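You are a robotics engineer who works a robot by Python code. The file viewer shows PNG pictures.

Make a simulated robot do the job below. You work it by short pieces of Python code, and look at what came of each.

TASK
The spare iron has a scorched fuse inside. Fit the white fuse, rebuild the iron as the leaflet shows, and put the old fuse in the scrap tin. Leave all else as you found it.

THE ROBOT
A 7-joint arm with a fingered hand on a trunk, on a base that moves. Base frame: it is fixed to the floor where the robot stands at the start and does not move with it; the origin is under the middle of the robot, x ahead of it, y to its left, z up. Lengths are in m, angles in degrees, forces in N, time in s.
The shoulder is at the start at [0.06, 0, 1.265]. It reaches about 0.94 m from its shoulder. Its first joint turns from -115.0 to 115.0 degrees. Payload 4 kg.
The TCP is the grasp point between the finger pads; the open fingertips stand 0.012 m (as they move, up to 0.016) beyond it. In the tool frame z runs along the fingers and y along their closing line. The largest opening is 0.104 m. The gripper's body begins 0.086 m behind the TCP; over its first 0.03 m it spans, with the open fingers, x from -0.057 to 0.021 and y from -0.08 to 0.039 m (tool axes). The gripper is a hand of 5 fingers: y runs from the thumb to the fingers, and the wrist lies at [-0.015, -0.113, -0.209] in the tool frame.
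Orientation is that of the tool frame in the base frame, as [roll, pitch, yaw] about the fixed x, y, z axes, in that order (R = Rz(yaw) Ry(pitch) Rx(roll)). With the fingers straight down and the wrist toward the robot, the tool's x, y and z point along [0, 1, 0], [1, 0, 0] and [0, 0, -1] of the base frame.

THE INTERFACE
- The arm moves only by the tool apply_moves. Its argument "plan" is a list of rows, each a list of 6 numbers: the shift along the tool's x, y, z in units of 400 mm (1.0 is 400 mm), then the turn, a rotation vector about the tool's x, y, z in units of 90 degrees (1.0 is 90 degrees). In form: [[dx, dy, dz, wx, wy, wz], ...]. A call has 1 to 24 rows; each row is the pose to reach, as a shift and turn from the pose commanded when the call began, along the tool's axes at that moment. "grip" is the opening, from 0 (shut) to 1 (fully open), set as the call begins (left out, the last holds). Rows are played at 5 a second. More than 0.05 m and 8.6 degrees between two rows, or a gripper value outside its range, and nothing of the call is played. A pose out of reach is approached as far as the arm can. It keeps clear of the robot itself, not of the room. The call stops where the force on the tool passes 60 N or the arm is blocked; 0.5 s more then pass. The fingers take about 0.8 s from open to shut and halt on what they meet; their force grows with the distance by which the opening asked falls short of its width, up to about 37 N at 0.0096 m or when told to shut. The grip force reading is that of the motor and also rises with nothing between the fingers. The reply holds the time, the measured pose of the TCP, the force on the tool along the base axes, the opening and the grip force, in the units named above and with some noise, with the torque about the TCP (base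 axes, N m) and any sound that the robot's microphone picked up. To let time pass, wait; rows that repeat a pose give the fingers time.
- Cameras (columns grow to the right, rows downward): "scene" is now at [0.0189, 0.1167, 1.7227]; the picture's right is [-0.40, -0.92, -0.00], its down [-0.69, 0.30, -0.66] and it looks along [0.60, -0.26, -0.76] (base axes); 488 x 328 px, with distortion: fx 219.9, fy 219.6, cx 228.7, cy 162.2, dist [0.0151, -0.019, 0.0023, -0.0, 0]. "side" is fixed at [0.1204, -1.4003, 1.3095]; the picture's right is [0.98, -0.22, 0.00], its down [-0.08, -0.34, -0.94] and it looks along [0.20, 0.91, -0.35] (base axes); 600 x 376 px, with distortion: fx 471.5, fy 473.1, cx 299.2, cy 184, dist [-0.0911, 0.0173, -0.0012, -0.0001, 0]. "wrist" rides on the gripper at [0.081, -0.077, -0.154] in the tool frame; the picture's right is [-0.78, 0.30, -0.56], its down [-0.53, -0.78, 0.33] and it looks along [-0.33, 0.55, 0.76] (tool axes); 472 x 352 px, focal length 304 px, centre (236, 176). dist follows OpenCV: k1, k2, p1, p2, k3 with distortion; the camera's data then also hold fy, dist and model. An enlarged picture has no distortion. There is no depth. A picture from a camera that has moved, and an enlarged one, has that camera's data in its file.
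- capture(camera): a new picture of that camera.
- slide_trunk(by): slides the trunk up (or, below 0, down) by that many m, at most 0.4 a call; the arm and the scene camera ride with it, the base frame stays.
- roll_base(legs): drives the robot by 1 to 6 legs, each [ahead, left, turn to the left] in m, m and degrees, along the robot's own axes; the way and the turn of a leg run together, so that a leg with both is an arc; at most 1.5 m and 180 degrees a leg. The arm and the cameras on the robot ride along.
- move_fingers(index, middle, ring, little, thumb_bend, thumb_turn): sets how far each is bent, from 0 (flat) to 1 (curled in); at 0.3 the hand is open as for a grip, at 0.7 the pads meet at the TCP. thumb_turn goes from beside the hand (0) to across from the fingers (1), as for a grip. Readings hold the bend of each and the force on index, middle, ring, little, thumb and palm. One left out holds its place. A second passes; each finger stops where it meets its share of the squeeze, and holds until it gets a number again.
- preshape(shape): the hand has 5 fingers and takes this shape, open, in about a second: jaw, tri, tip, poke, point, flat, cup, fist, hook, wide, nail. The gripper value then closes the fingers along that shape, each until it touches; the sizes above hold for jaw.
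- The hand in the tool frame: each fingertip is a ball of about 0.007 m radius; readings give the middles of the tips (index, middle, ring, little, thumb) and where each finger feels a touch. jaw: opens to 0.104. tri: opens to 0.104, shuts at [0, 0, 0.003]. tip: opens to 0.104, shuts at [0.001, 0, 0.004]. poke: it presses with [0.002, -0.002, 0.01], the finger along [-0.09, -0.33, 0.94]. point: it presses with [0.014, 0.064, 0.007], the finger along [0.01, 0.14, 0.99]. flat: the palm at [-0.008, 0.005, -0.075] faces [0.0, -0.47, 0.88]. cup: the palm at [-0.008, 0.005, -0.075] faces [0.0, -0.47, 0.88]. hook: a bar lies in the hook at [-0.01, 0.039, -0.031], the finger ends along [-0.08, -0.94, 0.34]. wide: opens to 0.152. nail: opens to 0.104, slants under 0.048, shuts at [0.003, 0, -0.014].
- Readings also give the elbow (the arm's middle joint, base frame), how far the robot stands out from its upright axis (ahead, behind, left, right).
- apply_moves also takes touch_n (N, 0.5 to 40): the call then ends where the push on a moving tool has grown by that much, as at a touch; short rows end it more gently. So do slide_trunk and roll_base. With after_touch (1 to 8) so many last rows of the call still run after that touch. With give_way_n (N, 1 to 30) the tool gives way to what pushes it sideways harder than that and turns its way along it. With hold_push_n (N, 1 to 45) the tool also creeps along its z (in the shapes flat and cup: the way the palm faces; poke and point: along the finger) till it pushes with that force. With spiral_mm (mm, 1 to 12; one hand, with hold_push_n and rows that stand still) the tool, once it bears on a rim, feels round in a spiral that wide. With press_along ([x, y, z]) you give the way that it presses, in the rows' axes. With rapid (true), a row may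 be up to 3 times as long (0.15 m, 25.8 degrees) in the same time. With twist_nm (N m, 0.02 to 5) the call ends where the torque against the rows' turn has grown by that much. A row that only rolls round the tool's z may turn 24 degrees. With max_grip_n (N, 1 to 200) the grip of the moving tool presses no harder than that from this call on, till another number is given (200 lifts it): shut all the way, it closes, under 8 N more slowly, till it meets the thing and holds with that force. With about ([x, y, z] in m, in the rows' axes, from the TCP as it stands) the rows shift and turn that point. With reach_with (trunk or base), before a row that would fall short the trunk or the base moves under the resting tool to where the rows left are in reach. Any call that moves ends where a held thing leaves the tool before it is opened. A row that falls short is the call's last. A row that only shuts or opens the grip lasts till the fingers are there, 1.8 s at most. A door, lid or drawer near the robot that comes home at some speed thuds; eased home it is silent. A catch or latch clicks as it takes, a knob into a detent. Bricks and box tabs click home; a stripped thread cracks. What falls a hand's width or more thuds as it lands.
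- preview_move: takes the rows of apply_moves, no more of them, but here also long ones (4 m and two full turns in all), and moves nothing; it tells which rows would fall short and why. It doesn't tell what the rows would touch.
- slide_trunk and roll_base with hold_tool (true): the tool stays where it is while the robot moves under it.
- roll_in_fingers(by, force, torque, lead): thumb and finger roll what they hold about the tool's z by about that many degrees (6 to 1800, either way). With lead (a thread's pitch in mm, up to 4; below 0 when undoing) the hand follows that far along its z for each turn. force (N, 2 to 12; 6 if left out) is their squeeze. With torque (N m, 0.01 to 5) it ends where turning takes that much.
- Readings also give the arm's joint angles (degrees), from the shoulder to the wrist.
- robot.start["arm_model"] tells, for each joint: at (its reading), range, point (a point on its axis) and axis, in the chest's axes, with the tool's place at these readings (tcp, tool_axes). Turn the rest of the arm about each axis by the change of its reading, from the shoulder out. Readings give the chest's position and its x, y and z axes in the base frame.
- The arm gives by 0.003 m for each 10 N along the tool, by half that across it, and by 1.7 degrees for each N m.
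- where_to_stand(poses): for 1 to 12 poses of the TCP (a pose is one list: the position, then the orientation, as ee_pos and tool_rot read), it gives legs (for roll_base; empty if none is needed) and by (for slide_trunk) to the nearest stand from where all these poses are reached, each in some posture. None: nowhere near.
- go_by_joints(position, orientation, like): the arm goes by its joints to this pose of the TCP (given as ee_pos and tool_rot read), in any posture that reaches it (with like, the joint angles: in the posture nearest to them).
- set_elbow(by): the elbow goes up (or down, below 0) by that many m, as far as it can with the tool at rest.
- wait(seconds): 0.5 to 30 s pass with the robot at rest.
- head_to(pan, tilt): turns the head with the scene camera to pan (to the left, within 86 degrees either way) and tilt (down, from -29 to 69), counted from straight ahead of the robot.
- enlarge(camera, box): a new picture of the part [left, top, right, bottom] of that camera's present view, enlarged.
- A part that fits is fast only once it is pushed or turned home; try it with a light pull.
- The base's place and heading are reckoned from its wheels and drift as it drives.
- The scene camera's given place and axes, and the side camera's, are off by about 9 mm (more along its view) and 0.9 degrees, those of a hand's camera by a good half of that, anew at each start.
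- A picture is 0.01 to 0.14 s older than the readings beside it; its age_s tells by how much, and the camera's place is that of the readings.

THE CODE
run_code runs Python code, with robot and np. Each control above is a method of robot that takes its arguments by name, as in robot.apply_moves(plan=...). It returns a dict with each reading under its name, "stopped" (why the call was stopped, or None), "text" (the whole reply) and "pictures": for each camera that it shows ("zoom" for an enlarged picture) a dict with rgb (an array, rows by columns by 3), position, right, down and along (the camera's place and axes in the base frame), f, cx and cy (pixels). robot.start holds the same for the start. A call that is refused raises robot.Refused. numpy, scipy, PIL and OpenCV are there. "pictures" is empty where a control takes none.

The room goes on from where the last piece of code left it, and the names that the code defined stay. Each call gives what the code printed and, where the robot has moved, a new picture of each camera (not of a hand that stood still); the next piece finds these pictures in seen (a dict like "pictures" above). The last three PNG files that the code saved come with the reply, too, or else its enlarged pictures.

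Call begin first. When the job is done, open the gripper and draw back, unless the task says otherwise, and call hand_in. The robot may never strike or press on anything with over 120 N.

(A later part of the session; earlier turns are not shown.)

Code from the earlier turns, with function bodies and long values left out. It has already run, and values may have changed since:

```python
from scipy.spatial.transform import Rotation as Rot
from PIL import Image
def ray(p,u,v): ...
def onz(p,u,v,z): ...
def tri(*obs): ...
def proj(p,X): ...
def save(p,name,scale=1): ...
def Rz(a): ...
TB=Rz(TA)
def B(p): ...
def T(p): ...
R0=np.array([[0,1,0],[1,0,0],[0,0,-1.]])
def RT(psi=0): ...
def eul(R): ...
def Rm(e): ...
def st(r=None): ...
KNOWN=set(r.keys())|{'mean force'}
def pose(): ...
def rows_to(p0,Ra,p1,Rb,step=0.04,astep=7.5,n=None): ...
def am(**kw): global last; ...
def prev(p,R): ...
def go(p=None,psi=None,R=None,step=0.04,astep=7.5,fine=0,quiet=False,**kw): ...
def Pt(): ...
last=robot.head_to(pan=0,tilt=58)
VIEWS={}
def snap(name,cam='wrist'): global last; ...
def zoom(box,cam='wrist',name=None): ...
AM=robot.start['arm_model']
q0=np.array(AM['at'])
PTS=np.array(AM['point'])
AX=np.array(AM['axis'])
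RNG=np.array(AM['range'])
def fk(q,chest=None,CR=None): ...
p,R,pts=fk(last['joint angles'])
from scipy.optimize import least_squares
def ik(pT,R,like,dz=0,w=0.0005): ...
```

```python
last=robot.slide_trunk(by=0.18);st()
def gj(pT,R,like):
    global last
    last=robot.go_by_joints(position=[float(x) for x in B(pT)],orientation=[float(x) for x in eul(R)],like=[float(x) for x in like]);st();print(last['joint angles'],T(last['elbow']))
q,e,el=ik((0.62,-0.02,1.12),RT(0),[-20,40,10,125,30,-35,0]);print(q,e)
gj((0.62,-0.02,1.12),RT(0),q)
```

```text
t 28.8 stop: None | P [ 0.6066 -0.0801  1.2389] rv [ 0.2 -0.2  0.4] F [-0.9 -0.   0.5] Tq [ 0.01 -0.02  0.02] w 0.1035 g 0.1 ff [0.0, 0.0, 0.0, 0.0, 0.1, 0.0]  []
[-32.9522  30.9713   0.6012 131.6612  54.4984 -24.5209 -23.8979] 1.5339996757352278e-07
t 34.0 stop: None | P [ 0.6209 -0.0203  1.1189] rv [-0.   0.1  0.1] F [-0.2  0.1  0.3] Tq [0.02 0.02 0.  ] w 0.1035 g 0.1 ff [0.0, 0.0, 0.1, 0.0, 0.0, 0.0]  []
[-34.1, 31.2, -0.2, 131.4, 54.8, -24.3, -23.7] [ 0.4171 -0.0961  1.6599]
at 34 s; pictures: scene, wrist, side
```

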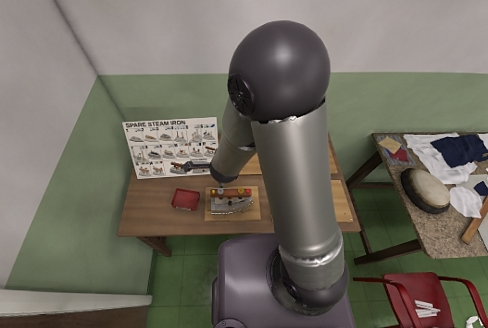

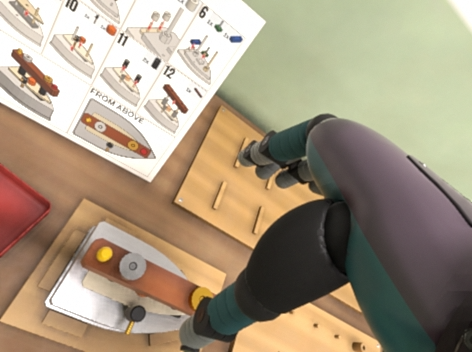

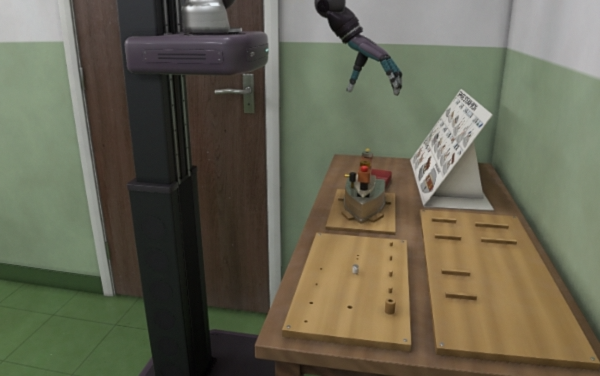

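```python
snap('v3')
go((0.64,0.17,1.09),20);p=snap('v4')
print(last['joint angles'])
```

```text
t 36.2 stop: None | P [0.6397 0.1713 1.0889] rv [-0.2 -0.  19.9] F [ 0.1 -0.5 -0.9] Tq [-0.02  0.   -0.01] w 0.1035 g 0.1 ff [0.1, 0.0, 0.0, 0.0, 0.0, 0.0]  [("joints allow a turn about the tool's z of", [320.0, -220.0])]
[-51.4, 45.6, -2.7, 106.6, 73.5, -16.8, -47.0]
at 36 s; pictures: scene, wrist, side
```

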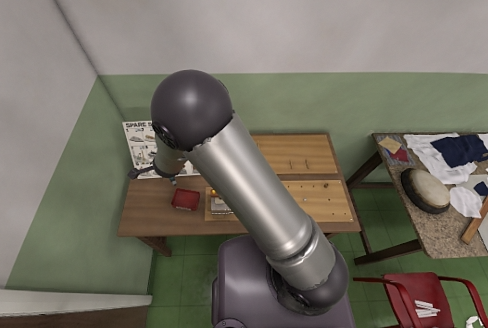

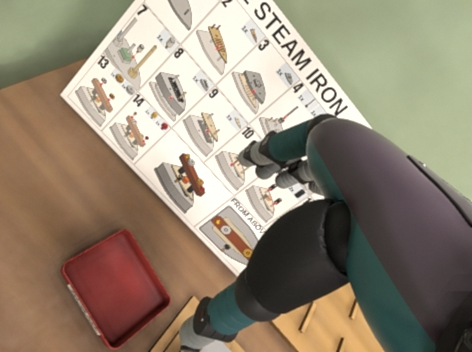

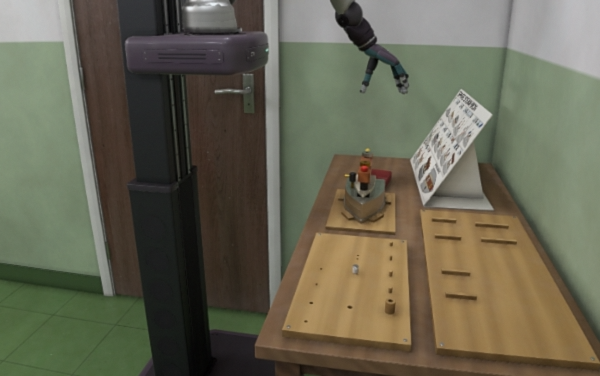

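```python
def rotsave(p,name,ang,scale=2):
    im=Image.fromarray(p['rgb']).resize((int(p['rgb'].shape[1]*scale),int(p['rgb'].shape[0]*scale)),Image.LANCZOS).rotate(ang,expand=True,resample=Image.BICUBIC);im.save(name)
rotsave(zoom([95,5,215,115]),'a.png',48)
rotsave(zoom([65,65,185,165]),'b.png',48)
rotsave(zoom([135,100,265,220]),'c.png',48)
```

```text
at 36 s; pictures: a.png, b.png, c.png
```

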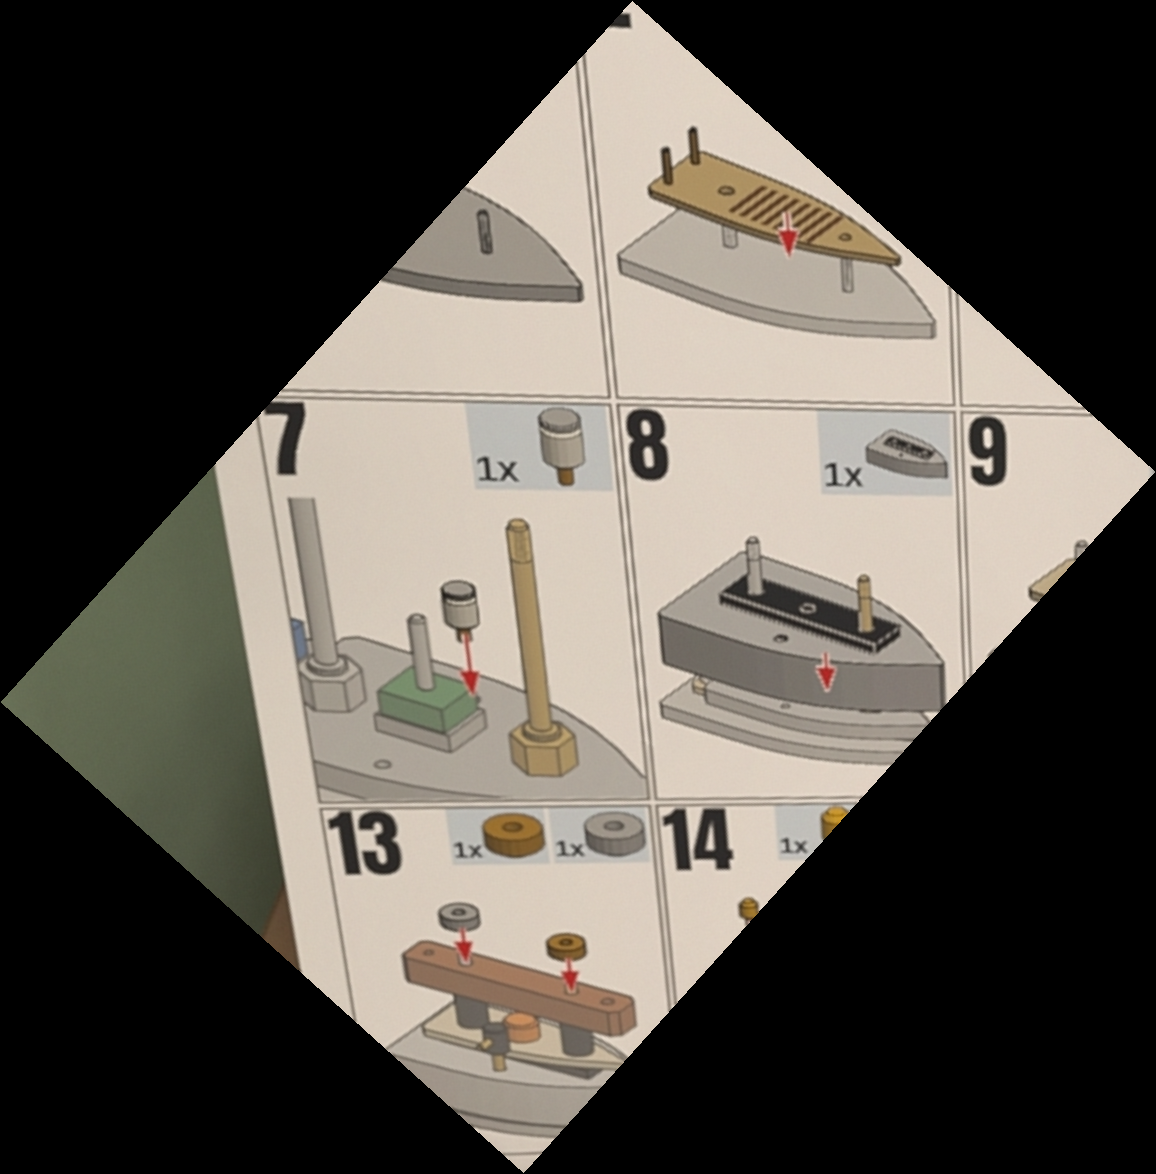

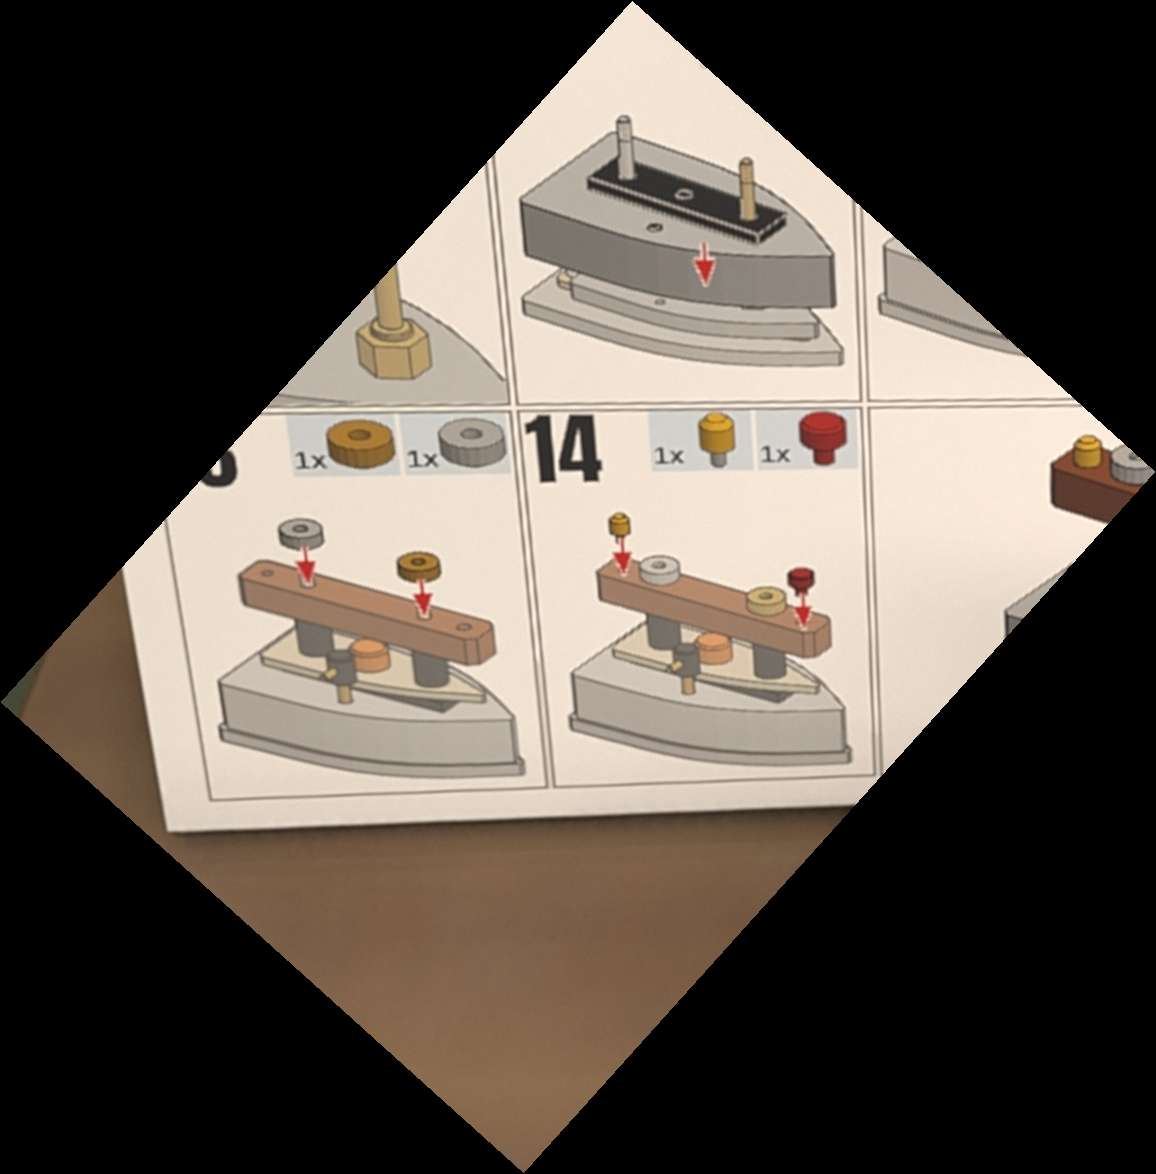

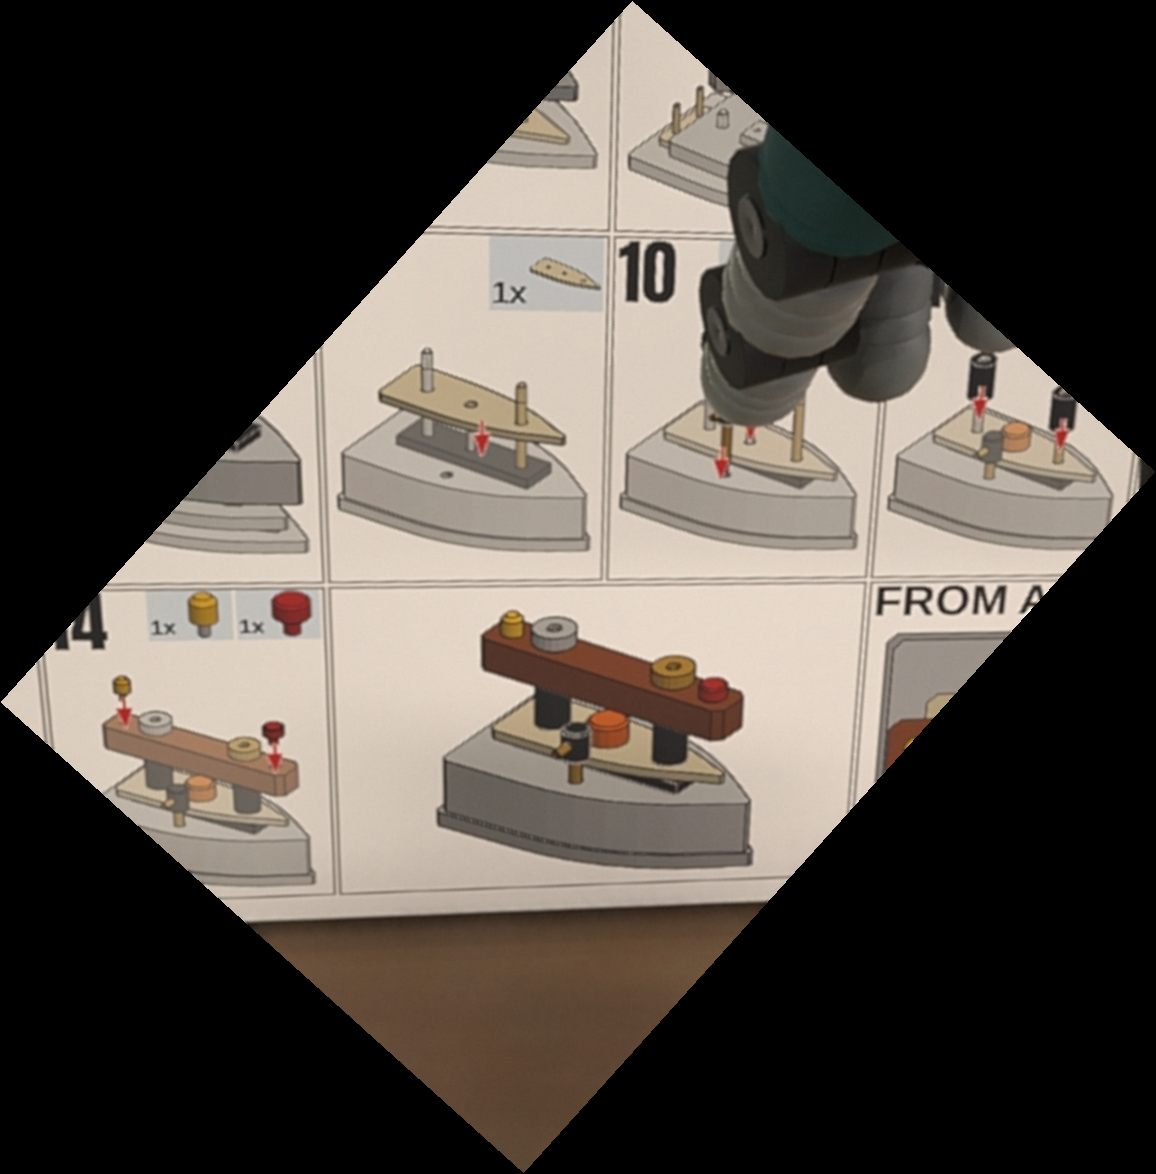

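```python
go((0.65,0.03,1.09),10);p=snap('v5')
print(last['joint angles'])
```

```text
t 37.7 stop: None | P [0.6509 0.0302 1.0901] rv [ 0.1 -0.1 10. ] F [-0.6 -0.5  0.9] Tq [0.02 0.03 0.  ] w 0.1035 g 0.0 ff [0.0, 0.0, 0.0, 0.0, 0.0, 0.0]  [("joints allow a turn about the tool's z of", [320.0, -240.0])]
[-30.6, 39.7, 4.7, 122.6, 45.5, -24.0, -24.6]
at 38 s; pictures: scene, wrist, side
```

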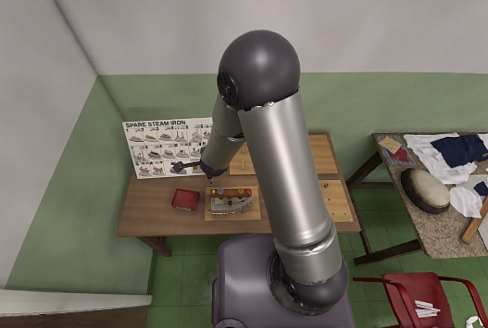

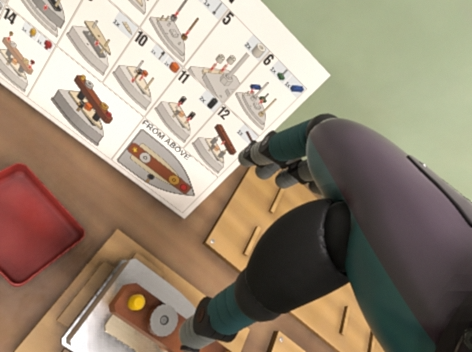

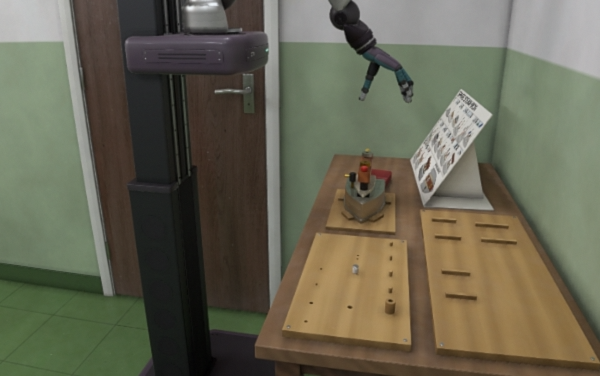

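```python
save(zoom([110,35,210,135]),'a.png',1.6)
save(zoom([110,110,245,210]),'b.png',1.6)
```

```text
at 38 s; pictures: a.png, b.png
```

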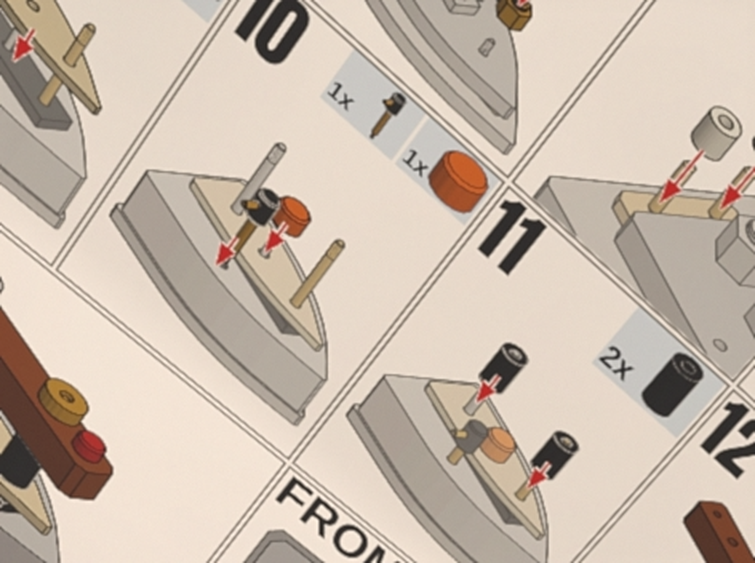

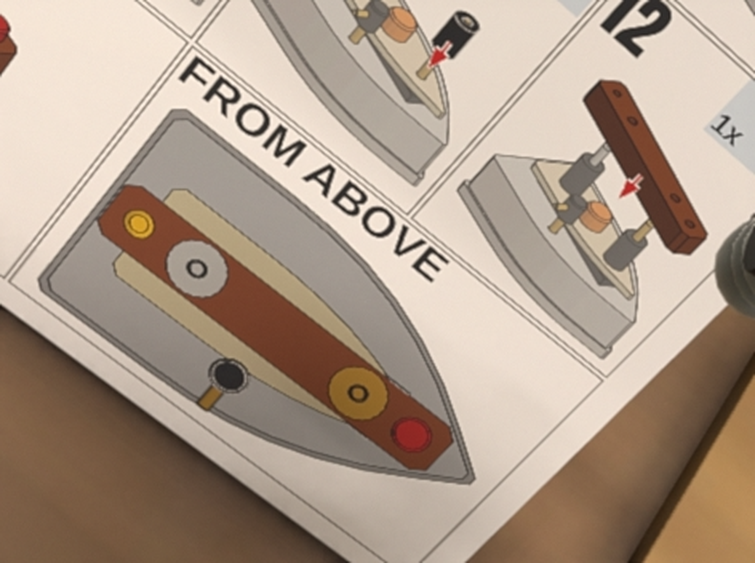

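```python
go((0.62,-0.15,1.06),0);snap('v6')
go((0.66,-0.45,0.98),0);p=snap('v7')
print(last['joint angles'])
save(zoom([0,60,290,352]),'a.png',1.8)
```

```text
t 39.2 stop: None | P [ 0.6181 -0.1507  1.0625] rv [-0.2  0.  -0. ] F [0.2 0.1 0.3] Tq [-0.05 -0.    0.02] w 0.1035 g 0.0 ff [0.1, 0.0, 0.0, 0.0, 0.0, 0.1]  [("joints allow a turn about the tool's z of", [340.0, -50.0])]
t 42.2 stop: None | P [ 0.6615 -0.45    0.9761] rv [ 0.2 -0.  -0.1] F [ 0.3  0.3 -0.2] Tq [-0.01 -0.    0.01] w 0.1035 g 0.0 ff [0.0, 0.1, 0.0, 0.0, 0.0, 0.0]  [("joints allow a turn about the tool's z of", [70.0, 0.0])]
[53.7, 62.8, 10.7, 105.3, -56.8, -22.1, 8.4]
at 42 s; pictures: scene, wrist, side, a.png
```

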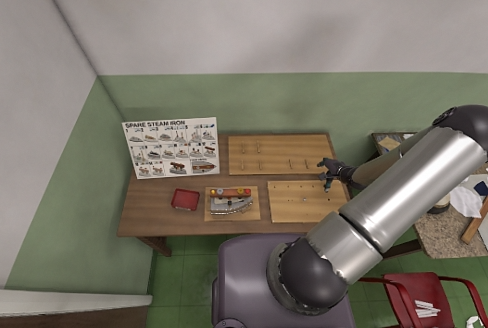

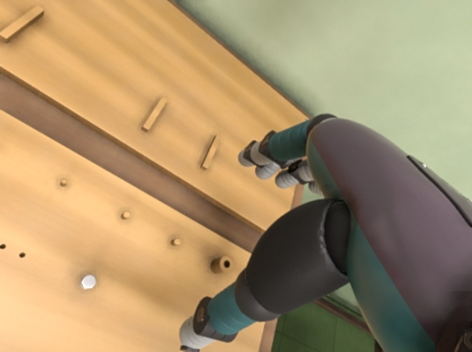

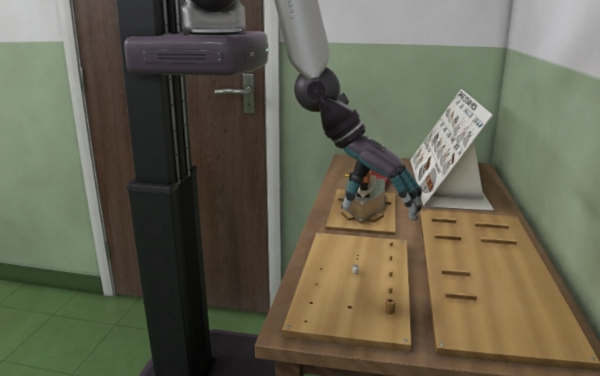

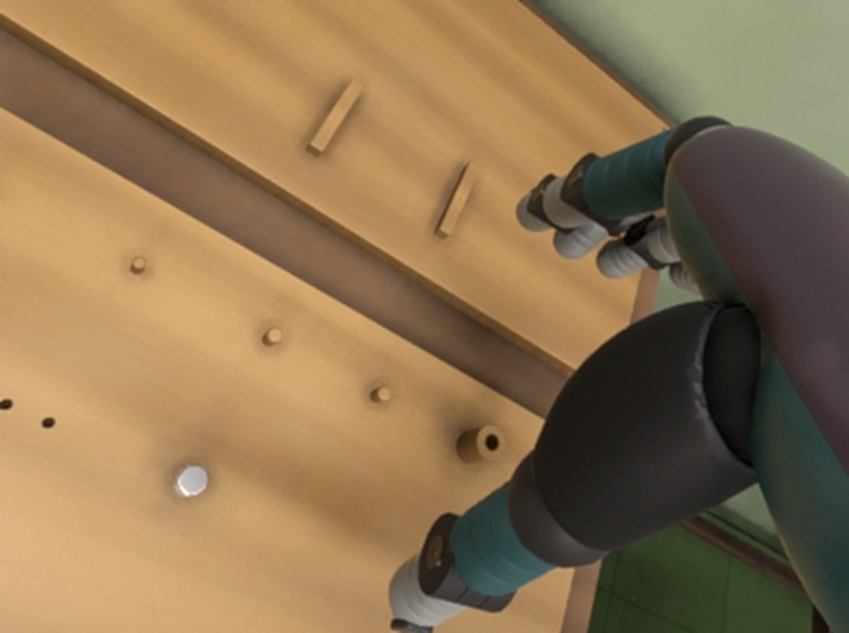

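```python
a,b=VIEWS['v0'],VIEWS['v7']
F={}
for n,o in dict(h1=((86,194),(3,246)),h2=((98,200),(22,255)),sock=((234,217),(227,264))).items():
    X,e=tri((a,*o[0]),(b,*o[1]));F[n]=X;print(n,T(X),e)
F['h3']=onz(a,213,262,F['h1'][2]);print(T(F['h3']))
go((0.56,-0.52,0.95),0,fine=2);p=snap('v8')
print(last['joint angles'])
```

```text
h1 [ 0.6203 -0.3333  0.8169] [0.0003265804172687809, 0.00032658041726870313]
h2 [ 0.6196 -0.3488  0.8198] [6.563581017238223e-05, 6.563581017248017e-05]
sock [ 0.6919 -0.5247  0.8334] [0.0013936897432136844, 0.0013936897432132761]
[ 0.6214 -0.5234  0.8169]
t 45.4 stop: None | P [ 0.5601 -0.5197  0.9506] rv [ 0.1  0.2 -0.2] F [-0.1 -0.   0.1] Tq [0.02 0.01 0.01] w 0.1035 g 0.1 ff [0.0, 0.1, 0.1, 0.0, 0.1, 0.0]  [("joints allow a turn about the tool's z of", [360.0, -290.0])]
[69.2, 66.6, 7.2, 103.8, -77.9, -27.6, 13.4]
at 45 s; pictures: scene, wrist, side
```

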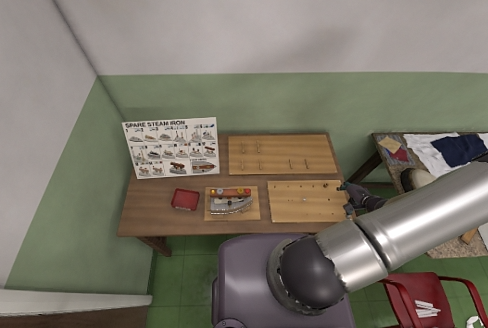

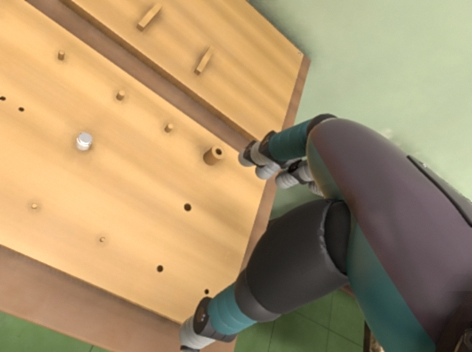

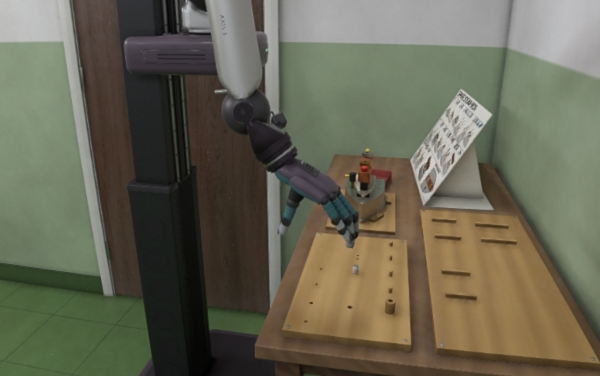

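```python
from scipy import ndimage as ndi
p=VIEWS['v8']
for n,uv in dict(h1=(3,99),h2=(22,110),h3=(188,207),h4=(160,268),h5=(207,292)).items():
    F[n]=onz(p,*uv,0.812);print(n,T(F[n]))
F['sock']=tri((p,219,152),(VIEWS['v7'],227,264),(VIEWS['v0'],234,217))[0];print(T(F['sock']))
def tiny(): Image.new('RGB',(8,8)).save('t.png')
OBS=[]
def darkblob(z,uv,maxd):
    g=z['rgb'].astype(float)[...,0]
    bg=np.median(g)
    m=g<bg*0.5
    lab,n=ndi.label(m);best=None
    for i in range(1,n+1):
        ys,xs=np.nonzero(lab==i)
        if len(xs)<80 or len(xs)>9000: continue
        if xs.min()==0 or ys.min()==0 or xs.max()==g.shape[1]-1 or ys.max()==g.shape[0]-1: continue
        mm=ndi.binary_fill_holes(lab==i);ys,xs=np.nonzero(mm)
        c=np.array([xs.mean(),ys.mean()]);ev=np.linalg.eigvalsh(np.cov(np.c_[xs,ys].T))
        if len(xs)/(4*np.pi*np.sqrt(ev[0]*ev[1]))<0.95: continue
        d=np.linalg.norm(c-uv)
        if d<maxd and (best is None or d<best[0]): best=(d,c,4*np.sqrt(ev[1]))
    return best
def measure(tag,names=None):
    global last
    last=robot.wait(seconds=0.5)
    p=snap(tag);out=[]
    for n in names or F:
        u,v=proj(p,F[n])
        if not(8<u<464 and 8<v<344): continue
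        l=int(np.clip(u-40,0,392));t=int(np.clip(v-30,0,292))
        z=zoom([l,t,l+80,t+60])
        b=darkblob(z,proj(z,F[n]),55)
        if b is None: continue
        OBS.append(dict(tag=tag,n=n,xy=np.array([(b[1][0]-z['cx'])/z['f'],(b[1][1]-z['cy'])/z['f']]),tcp=z['tcp'],R=z['R'],cp=np.array(z['position']),CR=np.c_[z['right'],z['down'],z['along']],dia=b[2]/z['f']))
        out.append((n,round(b[0]/5.9,1)))
    print(tag,out)
def RTt(psi,tx=0,ty=0): return TB@Rot.from_rotvec([tx,ty,0],degrees=True).as_matrix()@Rz(np.radians(psi))@R0
measure('c0')
for i,(pp,psi,tx,ty) in enumerate([((0.56,-0.47,0.97),0,0,0),((0.58,-0.55,0.90),0,0,0),((0.58,-0.52,0.93),-35,0,0),((0.60,-0.45,0.95),-60,0,0),((0.60,-0.40,0.90),-25,0,0),((0.59,-0.40,0.90),20,0,0),((0.56,-0.52,0.92),25,0,0),((0.57,-0.5,0.93),0,0,15),((0.58,-0.5,0.93),0,18,0),((0.62,-0.48,0.93),0,-15,-12)]):
    r=go(pp,R=RTt(psi,tx,ty),quiet=True)
    measure('c%d'%(i+1))
tiny()
```

```text
h1 [ 0.6217 -0.3343  0.812 ]
h2 [ 0.622  -0.3504  0.812 ]
h3 [ 0.6241 -0.5272  0.812 ]
h4 [ 0.5539 -0.5271  0.812 ]
h5 [ 0.5535 -0.583   0.812 ]
[ 0.6926 -0.5257  0.8332]
c0 [('h2', np.float64(0.8)), ('sock', np.float64(1.1)), ('h3', np.float64(1.0)), ('h4', np.float64(0.7)), ('h5', np.float64(0.5))]
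c1 [('h1', np.float64(2.4)), ('h2', np.float64(2.6)), ('sock', np.float64(0.7)), ('h3', np.float64(2.3)), ('h4', np.float64(2.0))]
c2 [('sock', np.float64(0.7)), ('h3', np.float64(3.1)), ('h4', np.float64(2.6))]
c3 [('sock', np.float64(2.4)), ('h3', np.float64(2.3)), ('h4', np.float64(2.1)), ('h5', np.float64(3.0))]
c4 [('h1', np.float64(3.3)), ('h2', np.float64(3.0)), ('sock', np.float64(2.8)), ('h3', np.float64(1.2)), ('h4', np.float64(1.4)), ('h5', np.float64(1.8))]
c5 [('h1', np.float64(1.5)), ('h2', np.float64(1.5)), ('sock', np.float64(1.3))]
c6 [('h1', np.float64(1.7)), ('h2', np.float64(1.8)), ('h3', np.float64(3.0))]
c7 [('h1', np.float64(1.4)), ('h2', np.float64(1.7)), ('sock', np.float64(0.3)), ('h3', np.float64(1.9)), ('h4', np.float64(1.9))]
c8 [('h1', np.float64(3.1)), ('h2', np.float64(3.4)), ('h3', np.float64(2.8)), ('h4', np.float64(2.2))]
c9 [('h1', np.float64(2.9)), ('h2', np.float64(3.0)), ('h3', np.float64(2.4))]
c10 [('sock', np.float64(1.2)), ('h3', np.float64(2.0))]
at 65 s; pictures: scene, wrist, side, t.png
```

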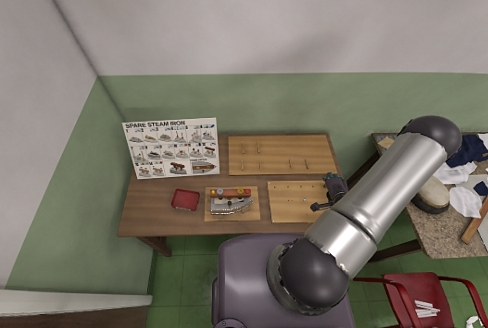

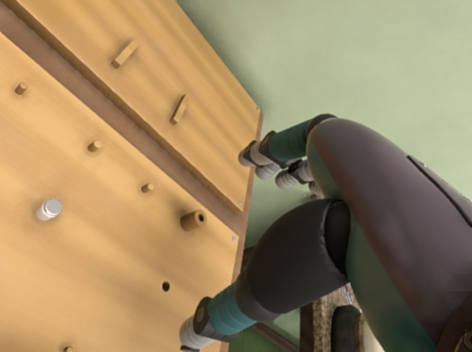

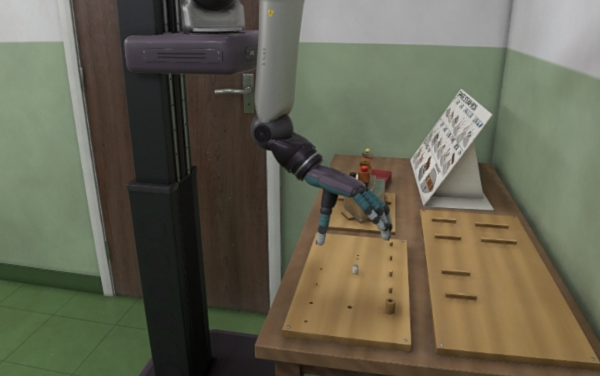

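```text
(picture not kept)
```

```python
names=list(F)
def solve(fitf=True):
    def res(x):
        dR=Rot.from_rotvec(x[3:6]).as_matrix();out=[]
        for o in OBS:
            X=x[7+3*names.index(o['n']):][:3]
            CR=o['CR']@dR;cp=o['cp']+o['CR']@x[:3]
            c=CR.T@(X-cp);out+=list((c[:2]/c[2]*(1+x[6])-o['xy'])*304.5)
        out.append(x[6]*(10 if fitf else 1e5))
        return np.array(out)
    x0=np.r_[np.zeros(7),np.concatenate([F[n] for n in names])]
    s=least_squares(res,x0,loss='soft_l1',f_scale=0.5,x_scale=0.001)
    r=res(s.x)[:-1].reshape(-1,2)
    cov=np.linalg.inv(s.jac.T@s.jac)*r.var()
    print('rms px',r.std(),'dpos',s.x[:3],'drot',np.degrees(s.x[3:6]),'df',s.x[6],'sd',np.sqrt(np.diag(cov))[:10])
    for i,n in enumerate(names): print(n,T(s.x[7+3*i:][:3]))
    return s.x,r
x,r=solve(True);x2,r2=solve(False)
for o,e in zip(OBS,r2): print(o['tag'],o['n'],e.round(2),end='; ')
# nominal mount in tool frame
print()
for o in OBS[::8]: print(o['R'].T@(o['cp']-o['tcp']),Rot.from_matrix(o['R'].T@o['CR']).as_rotvec(degrees=True))
```

```text
rms px 0.5288252944833344 dpos [ 0.0069 -0.0003 -0.0015] drot [ 0.013  -0.4847 -0.0857] df 0.007416608163402554 sd [0.0014 0.0014 0.0025 0.0042 0.0041 0.0022 0.0096 0.0006 0.0004 0.0013]
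h1 [ 0.6214 -0.3368  0.8171]
h2 [ 0.6217 -0.3526  0.817 ]
sock [ 0.6928 -0.5275  0.8382]
h3 [ 0.6237 -0.5285  0.8153]
h4 [ 0.5544 -0.5291  0.8159]
h5 [ 0.5552 -0.5847  0.8151]
rms px 0.5360905827861142 dpos [0.007  0.0001 0.0004] drot [ 0.0866 -0.497  -0.0888] df 2.3257635272496293e-09 sd [0.0014 0.0013 0.0008 0.0039 0.0041 0.0023 0.     0.0005 0.0004 0.0012]
h1 [ 0.6212 -0.3369  0.8175]
h2 [ 0.6214 -0.3527  0.8173]
sock [ 0.6928 -0.5275  0.8382]
h3 [ 0.6236 -0.5285  0.8154]
h4 [ 0.5543 -0.5293  0.816 ]
h5 [ 0.555  -0.5848  0.8152]
c0 h2 [-1.16 -0.08]; c0 sock [-0.98 -0.18]; c0 h3 [-1.03 -0.26]; c0 h4 [-1.11 -0.34]; c0 h5 [-0.72 -0.11]; c1 h1 [1.56 0.16]; c1 h2 [1.49 0.14]; c1 sock [1.05 0.12]; c1 h3 [ 1.   -0.03]; c1 h4 [ 1.13 -0.13]; c2 sock [ 0.17 -0.73]; c2 h3 [ 0.1  -0.92]; c2 h4 [-0.1 -1. ]; c3 sock [0.26 0.16]; c3 h3 [0.25 0.16]; c3 h4 [0.18 0.36]; c3 h5 [0.72 0.14]; c4 h1 [-0.01  0.25]; c4 h2 [ 0.11 -0.02]; c4 sock [-0.08  0.32]; c4 h3 [-0.38  0.15]; c4 h4 [-0.36 -0.02]; c4 h5 [-0.14 -0.36]; c5 h1 [-0.1   0.27]; c5 h2 [-0.13  0.2 ]; c5 sock [-0.51 -1.05]; c6 h1 [-0.14 -0.12]; c6 h2 [-0.12 -0.05]; c6 h3 [-0.22 -0.15]; c7 h1 [-0.38  0.14]; c7 h2 [-0.3   0.24]; c7 sock [-0.08  0.16]; c7 h3 [-0.3   0.56]; c7 h4 [-0.27  0.81]; c8 h1 [ 0.35 -0.2 ]; c8 h2 [ 0.45 -0.19]; c8 h3 [0.69 0.29]; c8 h4 [0.48 0.34]; c9 h1 [ 0.06 -0.72]; c9 h2 [ 0.06 -0.72]; c9 h3 [-0.07 -0.56]; c10 sock [0.11 1.08]; c10 h3 [0.05 0.63]; 
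[ 0.0804 -0.0781 -0.1539] [-38.572   38.5308 143.5557]
[ 0.0818 -0.077  -0.1534] [-38.5298  38.4875 143.663 ]
[ 0.0829 -0.0781 -0.1537] [-38.6079  38.5037 143.7523]
[ 0.082  -0.0768 -0.1542] [-38.4804  38.612  143.638 ]
[ 0.0819 -0.0762 -0.1538] [-38.5255  38.5564 143.6988]
[ 0.082  -0.0782 -0.1548] [-38.4653  38.3608 143.7457]
at 65 s; pictures: none, as the robot has not moved
```

```python
for i in range(3):
    p=robot.capture(camera='wrist');print(p['pictures']['wrist']['position'],p['pictures']['wrist']['along'],p.get('ee_pos'),p['text'][:80])
m0=np.mean([o['R'].T@(o['cp']-o['tcp']) for o in OBS],0)
M0=Rot.from_matrix([o['R'].T@o['CR'] for o in OBS]).mean().as_matrix()
def solve2(fitf=True):
    def res(x):
        MR=M0@Rot.from_rotvec(x[3:6]).as_matrix();out=[]
        for o in OBS:
            X=x[7+3*names.index(o['n']):][:3]
            CR=o['R']@MR;cp=o['tcp']+o['R']@(m0+x[:3])
            c=CR.T@(X-cp);out+=list((c[:2]/c[2]*(1+x[6])-o['xy'])*304.5)
        out.append(x[6]*(10 if fitf else 1e5))
        return np.array(out)
    x0=np.r_[np.zeros(7),np.concatenate([F[n] for n in names])]
    s=least_squares(res,x0,loss='soft_l1',f_scale=0.5,x_scale=0.001)
    r=res(s.x)[:-1].reshape(-1,2)
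    cov=np.linalg.inv(s.jac.T@s.jac)*r.var()
    print('rms px',r.std(),'dpos',s.x[:3],'drot',np.degrees(s.x[3:6]),'df',s.x[6],'sd',np.sqrt(np.diag(cov))[:10])
    for i,n in enumerate(names): print(n,T(s.x[7+3*i:][:3]))
    return s.x,r
y,r=solve2(True);y2,r2=solve2(False)
for o,e in zip(OBS,r2): print(o['tag'],o['n'],e.round(2),end='; ')
```

```text
[ 0.3314 -0.5348  1.0397] [ 0.4387 -0.7317 -0.5216] None taken
[ 0.3314 -0.5348  1.0397] [ 0.4387 -0.7317 -0.5216] None taken
[ 0.3314 -0.5348  1.0397] [ 0.4387 -0.7317 -0.5216] None taken
rms px 0.5303681663129074 dpos [-0.002   0.0017  0.0009] drot [-0.0598  0.257  -0.4093] df -0.007119204209949238 sd [0.0018 0.0016 0.0026 0.0046 0.0038 0.0028 0.0102 0.0007 0.0005 0.0014]
h1 [ 0.6211 -0.3361  0.8126]
h2 [ 0.6213 -0.352   0.8129]
sock [ 0.6923 -0.5273  0.8367]
h3 [ 0.6233 -0.5285  0.8135]
h4 [ 0.5533 -0.5293  0.8138]
h5 [ 0.5543 -0.5833  0.8162]
rms px 0.5335478848280887 dpos [-0.0011  0.0011 -0.0006] drot [-0.1229  0.2433 -0.4178] df -1.9510366765754044e-09 sd [0.0013 0.0013 0.0013 0.0043 0.0039 0.0029 0.     0.0006 0.0004 0.0013]
h1 [ 0.6213 -0.3359  0.8123]
h2 [ 0.6215 -0.3518  0.8127]
sock [ 0.6924 -0.5272  0.8366]
h3 [ 0.6234 -0.5284  0.8135]
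h4 [ 0.5534 -0.5292  0.8137]
h5 [ 0.5545 -0.5832  0.8161]
c0 h2 [-0.63  0.76]; c0 sock [-0.16  0.54]; c0 h3 [-0.15  0.39]; c0 h4 [-0.18  0.98]; c0 h5 [ 0.11 -0.1 ]; c1 h1 [ 0.58 -0.32]; c1 h2 [ 0.54 -0.46]; c1 sock [ 0.26 -0.08]; c1 h3 [ 0.17 -0.54]; c1 h4 [ 0.13 -0.36]; c2 sock [ 0.61 -0.39]; c2 h3 [ 0.7  -0.71]; c2 h4 [ 0.62 -0.11]; c3 sock [0.22 0.14]; c3 h3 [-0.34  0.24]; c3 h4 [-0.7   1.22]; c3 h5 [-0.15  0.73]; c4 h1 [0.18 0.17]; c4 h2 [ 0.24 -0.03]; c4 sock [0.56 0.01]; c4 h3 [-0.29 -0.31]; c4 h4 [-0.45 -0.24]; c4 h5 [-0.01 -0.58]; c5 h1 [-0.46 -0.95]; c5 h2 [-0.48 -1.03]; c5 sock [-0.64 -1.55]; c6 h1 [-0.23  0.33]; c6 h2 [-0.07  0.27]; c6 h3 [0.28 0.06]; c7 h1 [ 0.02 -0.62]; c7 h2 [ 0.12 -0.78]; c7 sock [-0.24 -0.76]; c7 h3 [-0.13 -0.8 ]; c7 h4 [-0.07 -0.53]; c8 h1 [0.56 0.41]; c8 h2 [0.58 0.25]; c8 h3 [1.02 0.64]; c8 h4 [0.79 1.21]; c9 h1 [-0.54  0.3 ]; c9 h2 [-0.58  0.17]; c9 h3 [-0.12  0.58]; c10 sock [-0.5   0.48]; c10 h3 [-0.62  0.35];
at 65 s; pictures: none, as the robot has not moved
```

```python
def rel():
    global last
    last=robot.wait(seconds=0.5);p=snap('tmp')
    z=zoom([150,170,230,230]);b=darkblob(z,proj(z,F['h3']),120)
    uv=np.array([(b[1][0]-z['cx'])/z['f'],(b[1][1]-z['cy'])/z['f']])*304.5
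    CR=np.c_[p['right'],p['down'],p['along']]
    Xc=onz(z,*b[1],0.815)
    zz=dict(z);zz['position']=p['tcp']+p['R']@m0;M=p['R']@M0;zz['right'],zz['down'],zz['along']=M.T
    Xt=onz(zz,*b[1],0.815)
    print(Pt(),last['tool_rot'],'m',p['R'].T@(p['position']-p['tcp']),'uv',uv.round(2),'Xcam',T(Xc)[:2],'Xtcp',T(Xt)[:2],np.round(last['joint angles']))
H=np.array([0.56,-0.52,0.95])
go(H,0,fine=2,quiet=True);rel();rel();last=robot.wait(seconds=3);rel()
for d in ([0.03,0,0],[-0.03,0,0],[0,0.03,0],[0,-0.03,0],[0,0,0.03],[0,0,-0.03]):
    go(H+d,0,quiet=True);go(H,0,quiet=True);rel()
tiny()
```

```text
[ 0.5602 -0.5192  0.9488] [179.9, -0.2, 66.9] m [ 0.0807 -0.0774 -0.1545] uv [-48.36  33.2 ] Xcam [ 0.621  -0.5257] Xtcp [ 0.6207 -0.5243] [ 60.  66.  -4. 104. -74. -37.  18.]
[ 0.5602 -0.5192  0.9488] [179.9, -0.2, 66.9] m [ 0.0807 -0.0774 -0.1545] uv [-48.39  33.21] Xcam [ 0.621  -0.5257] Xtcp [ 0.6206 -0.5242] [ 60.  66.  -4. 104. -74. -37.  18.]
[ 0.5602 -0.5192  0.9488] [179.9, -0.2, 66.9] m [ 0.0807 -0.0774 -0.1545] uv [-48.39  33.21] Xcam [ 0.621  -0.5257] Xtcp [ 0.6206 -0.5242] [ 60.  66.  -4. 104. -74. -37.  18.]
[ 0.5623 -0.5191  0.9491] [180.0, 0.2, 66.9] m [ 0.0822 -0.0795 -0.1547] uv [-49.12  33.88] Xcam [ 0.6201 -0.5245] Xtcp [ 0.6216 -0.5248] [ 59.  66.  -4. 104. -73. -37.  17.]
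[ 0.5613 -0.5185  0.9505] [-179.9, -0.4, 66.7] m [ 0.0805 -0.0774 -0.1526] uv [-47.65  33.7 ] Xcam [ 0.6206 -0.5253] Xtcp [ 0.6219 -0.5247] [ 59.  67.  -4. 104. -74. -37.  18.]
[ 0.5599 -0.5197  0.9495] [-179.8, 0.2, 67.1] m [ 0.0814 -0.077  -0.1537] uv [-48.59  32.29] Xcam [ 0.6213 -0.5251] Xtcp [ 0.6206 -0.5249] [ 60.  67.  -4. 104. -74. -36.  17.]
[ 0.5611 -0.5212  0.9497] [179.7, 0.0, 67.2] m [ 0.0818 -0.0762 -0.1533] uv [-50.54  34.1 ] Xcam [ 0.6205 -0.5248] Xtcp [ 0.6204 -0.525 ] [ 60.  67.  -3. 103. -74. -36.  17.]
[ 0.5615 -0.5206  0.9519] [179.8, 0.0, 67.1] m [ 0.0824 -0.0767 -0.154 ] uv [-50.41  34.95] Xcam [ 0.6205 -0.5245] Xtcp [ 0.6207 -0.5257] [ 60.  66.  -4. 104. -75. -36.  18.]
[ 0.5606 -0.5186  0.9514] [179.9, 0.0, 67.1] m [ 0.0815 -0.0761 -0.1534] uv [-48.64  35.02] Xcam [ 0.621  -0.5254] Xtcp [ 0.6203 -0.5253] [ 60.  67.  -3. 104. -74. -36.  17.]
at 85 s; pictures: scene, wrist, side, t.png
```

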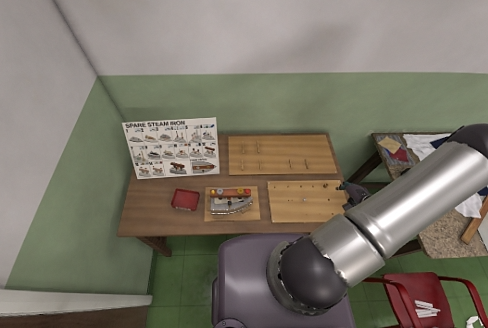

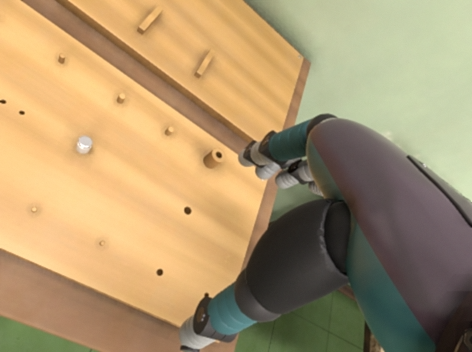

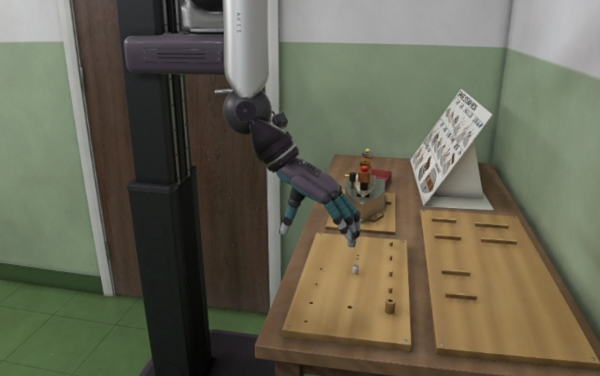

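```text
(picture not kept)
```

```python
class C: pass
C.p,C.R=pose();C.n=1
def resync():
    C.p,C.R=pose();C.n=1
def fuse_reading(kmin=0.1):
    p,R=pose();C.n+=1;k=max(1/C.n,kmin)
    C.p=C.p+k*(p-C.p);C.R=C.R@Rot.from_rotvec(k*Rot.from_matrix(C.R.T@R).as_rotvec()).as_matrix()
def short(r): return any('out of reach' in k for k in r)
def play(rows,upd=False,**kw):
    r=am(plan=rows,**kw)
    if r['stopped'] or short(r) or any(k in kw for k in ('hold_push_n','give_way_n','spiral_mm')): resync()
    else:
        a=np.array(rows[-1]);C.p=C.p+C.R@a[:3]*0.4;C.R=C.R@Rot.from_rotvec(a[3:]*90,degrees=True).as_matrix()
        if upd: fuse_reading()
    return r
def go(p=None,psi=None,R=None,step=0.04,astep=7.5,quiet=False,upd=False,hold=1,**kw):
    p1=C.p.copy() if p is None else B(p)
    Rb=R if R is not None else (RT(psi) if psi is not None else C.R.copy())
    while True:
        rows=rows_to(C.p,C.R,p1,Rb,step,astep)
        more=len(rows)+hold>24
        r=play(rows[:23] if more else rows+[rows[-1]]*hold,upd=upd and not more,**kw)
        if r['stopped'] or short(r) or not more: break
    if not quiet or r['stopped'] or short(r): st()
    return r
def Ct(): return T(C.p)
KNOWN.add("joints allow a turn about the tool's z of")
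def rel():
    global last
    z=zoom([150,170,230,230]);b=darkblob(z,proj(z,F['h3']),120)
    uv=np.array([(b[1][0]-z['cx'])/z['f'],(b[1][1]-z['cy'])/z['f']])*304.5
    print('err',(Pt()-Ct())*1000,Rot.from_matrix(TB.T@Rm(last['tool_rot'])@C.R.T@TB).as_rotvec(degrees=True).round(2),'uv',uv.round(2),np.round(last['joint angles']))
go(H,0,quiet=True);rel()
for d in ([0.03,0,0],[-0.03,0,0],[0,0.03,0],[0,-0.03,0],[0,0,0.03],[0,0,-0.03],[0.001,0,0],[0,0.001,0],[0.1,0.2,0.05],[0,0,0.001]):
    go(H+d,0,quiet=True);go(H,0,quiet=True);rel()
last=robot.wait(seconds=1);rel()
tiny()
```

```text
err [-0.6635 -0.7467 -0.2   ] [ 0.   0.5 -0.3] uv [-47.95  31.42] [ 60.  66.  -3. 104. -74. -36.  17.]
err [-1.7013 -0.8612 -0.4   ] [ 0.   0.4 -0.4] uv [-48.6   30.19] [ 60.  67.  -4. 104. -74. -36.  18.]
err [ 0.3576 -1.6168 -1.3   ] [-0.2  0.4 -0.3] uv [-49.51  30.56] [ 59.  67.  -4. 104. -74. -36.  17.]
err [-1.894   0.3606 -0.8   ] [-0.1  0.4 -0.3] uv [-47.85  30.32] [ 60.  67.  -3. 104. -74. -35.  17.]
err [-1.1655 -1.6116 -2.4   ] [-0.2  0.3 -0.3] uv [-48.75  30.93] [ 60.  67.  -3. 104. -74. -35.  16.]
err [-1.0543  0.1738 -2.9   ] [-0.1  0.3 -0.3] uv [-47.95  30.06] [ 60.  67.  -3. 104. -74. -36.  17.]
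err [ 0.5192 -0.4619 -4.2   ] [-0.2  0.3 -0.3] uv [-47.7   30.64] [ 60.  67.  -2. 104. -74. -35.  16.]
err [ 1.0576 -0.4506 -2.5   ] [-0.1  0.3 -0.3] uv [-48.83  31.19] [ 60.  67.  -2. 104. -74. -35.  17.]
err [ 0.1901 -0.7102 -3.6   ] [-0.1  0.3 -0.3] uv [-49.34  30.83] [ 60.  67.  -2. 104. -74. -35.  17.]
err [-1.9688 -2.2784 -1.5   ] [ 0.   0.3 -0.3] uv [-48.44  29.2 ] [ 62.  66.  -1. 104. -75. -34.  16.]
err [-1.2158 -0.9811 -1.7   ] [-0.1  0.3 -0.3] uv [-49.5   30.23] [ 62.  66.  -1. 104. -75. -34.  16.]
err [-1.0847 -1.0341 -1.7   ] [-0.1  0.3 -0.3] uv [-49.52  30.33] [ 62.  66.  -1. 104. -75. -34.  16.]
at 102 s; pictures: scene, wrist, side, t.png
```

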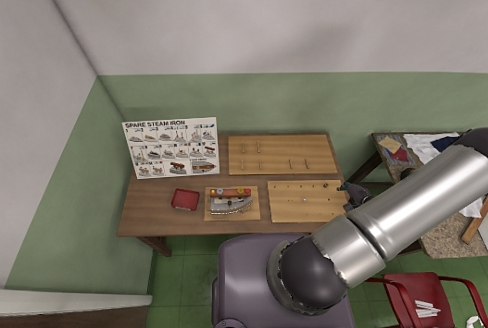

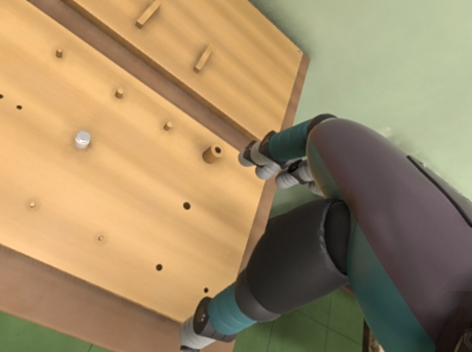

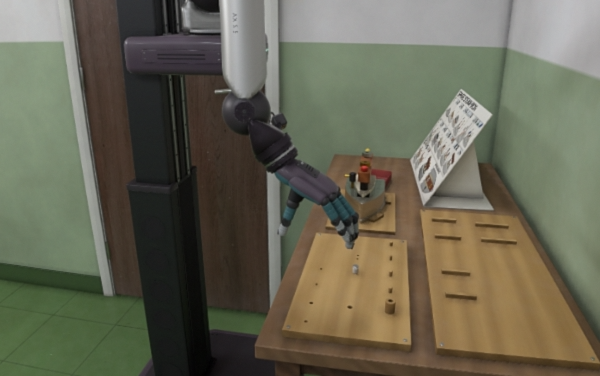

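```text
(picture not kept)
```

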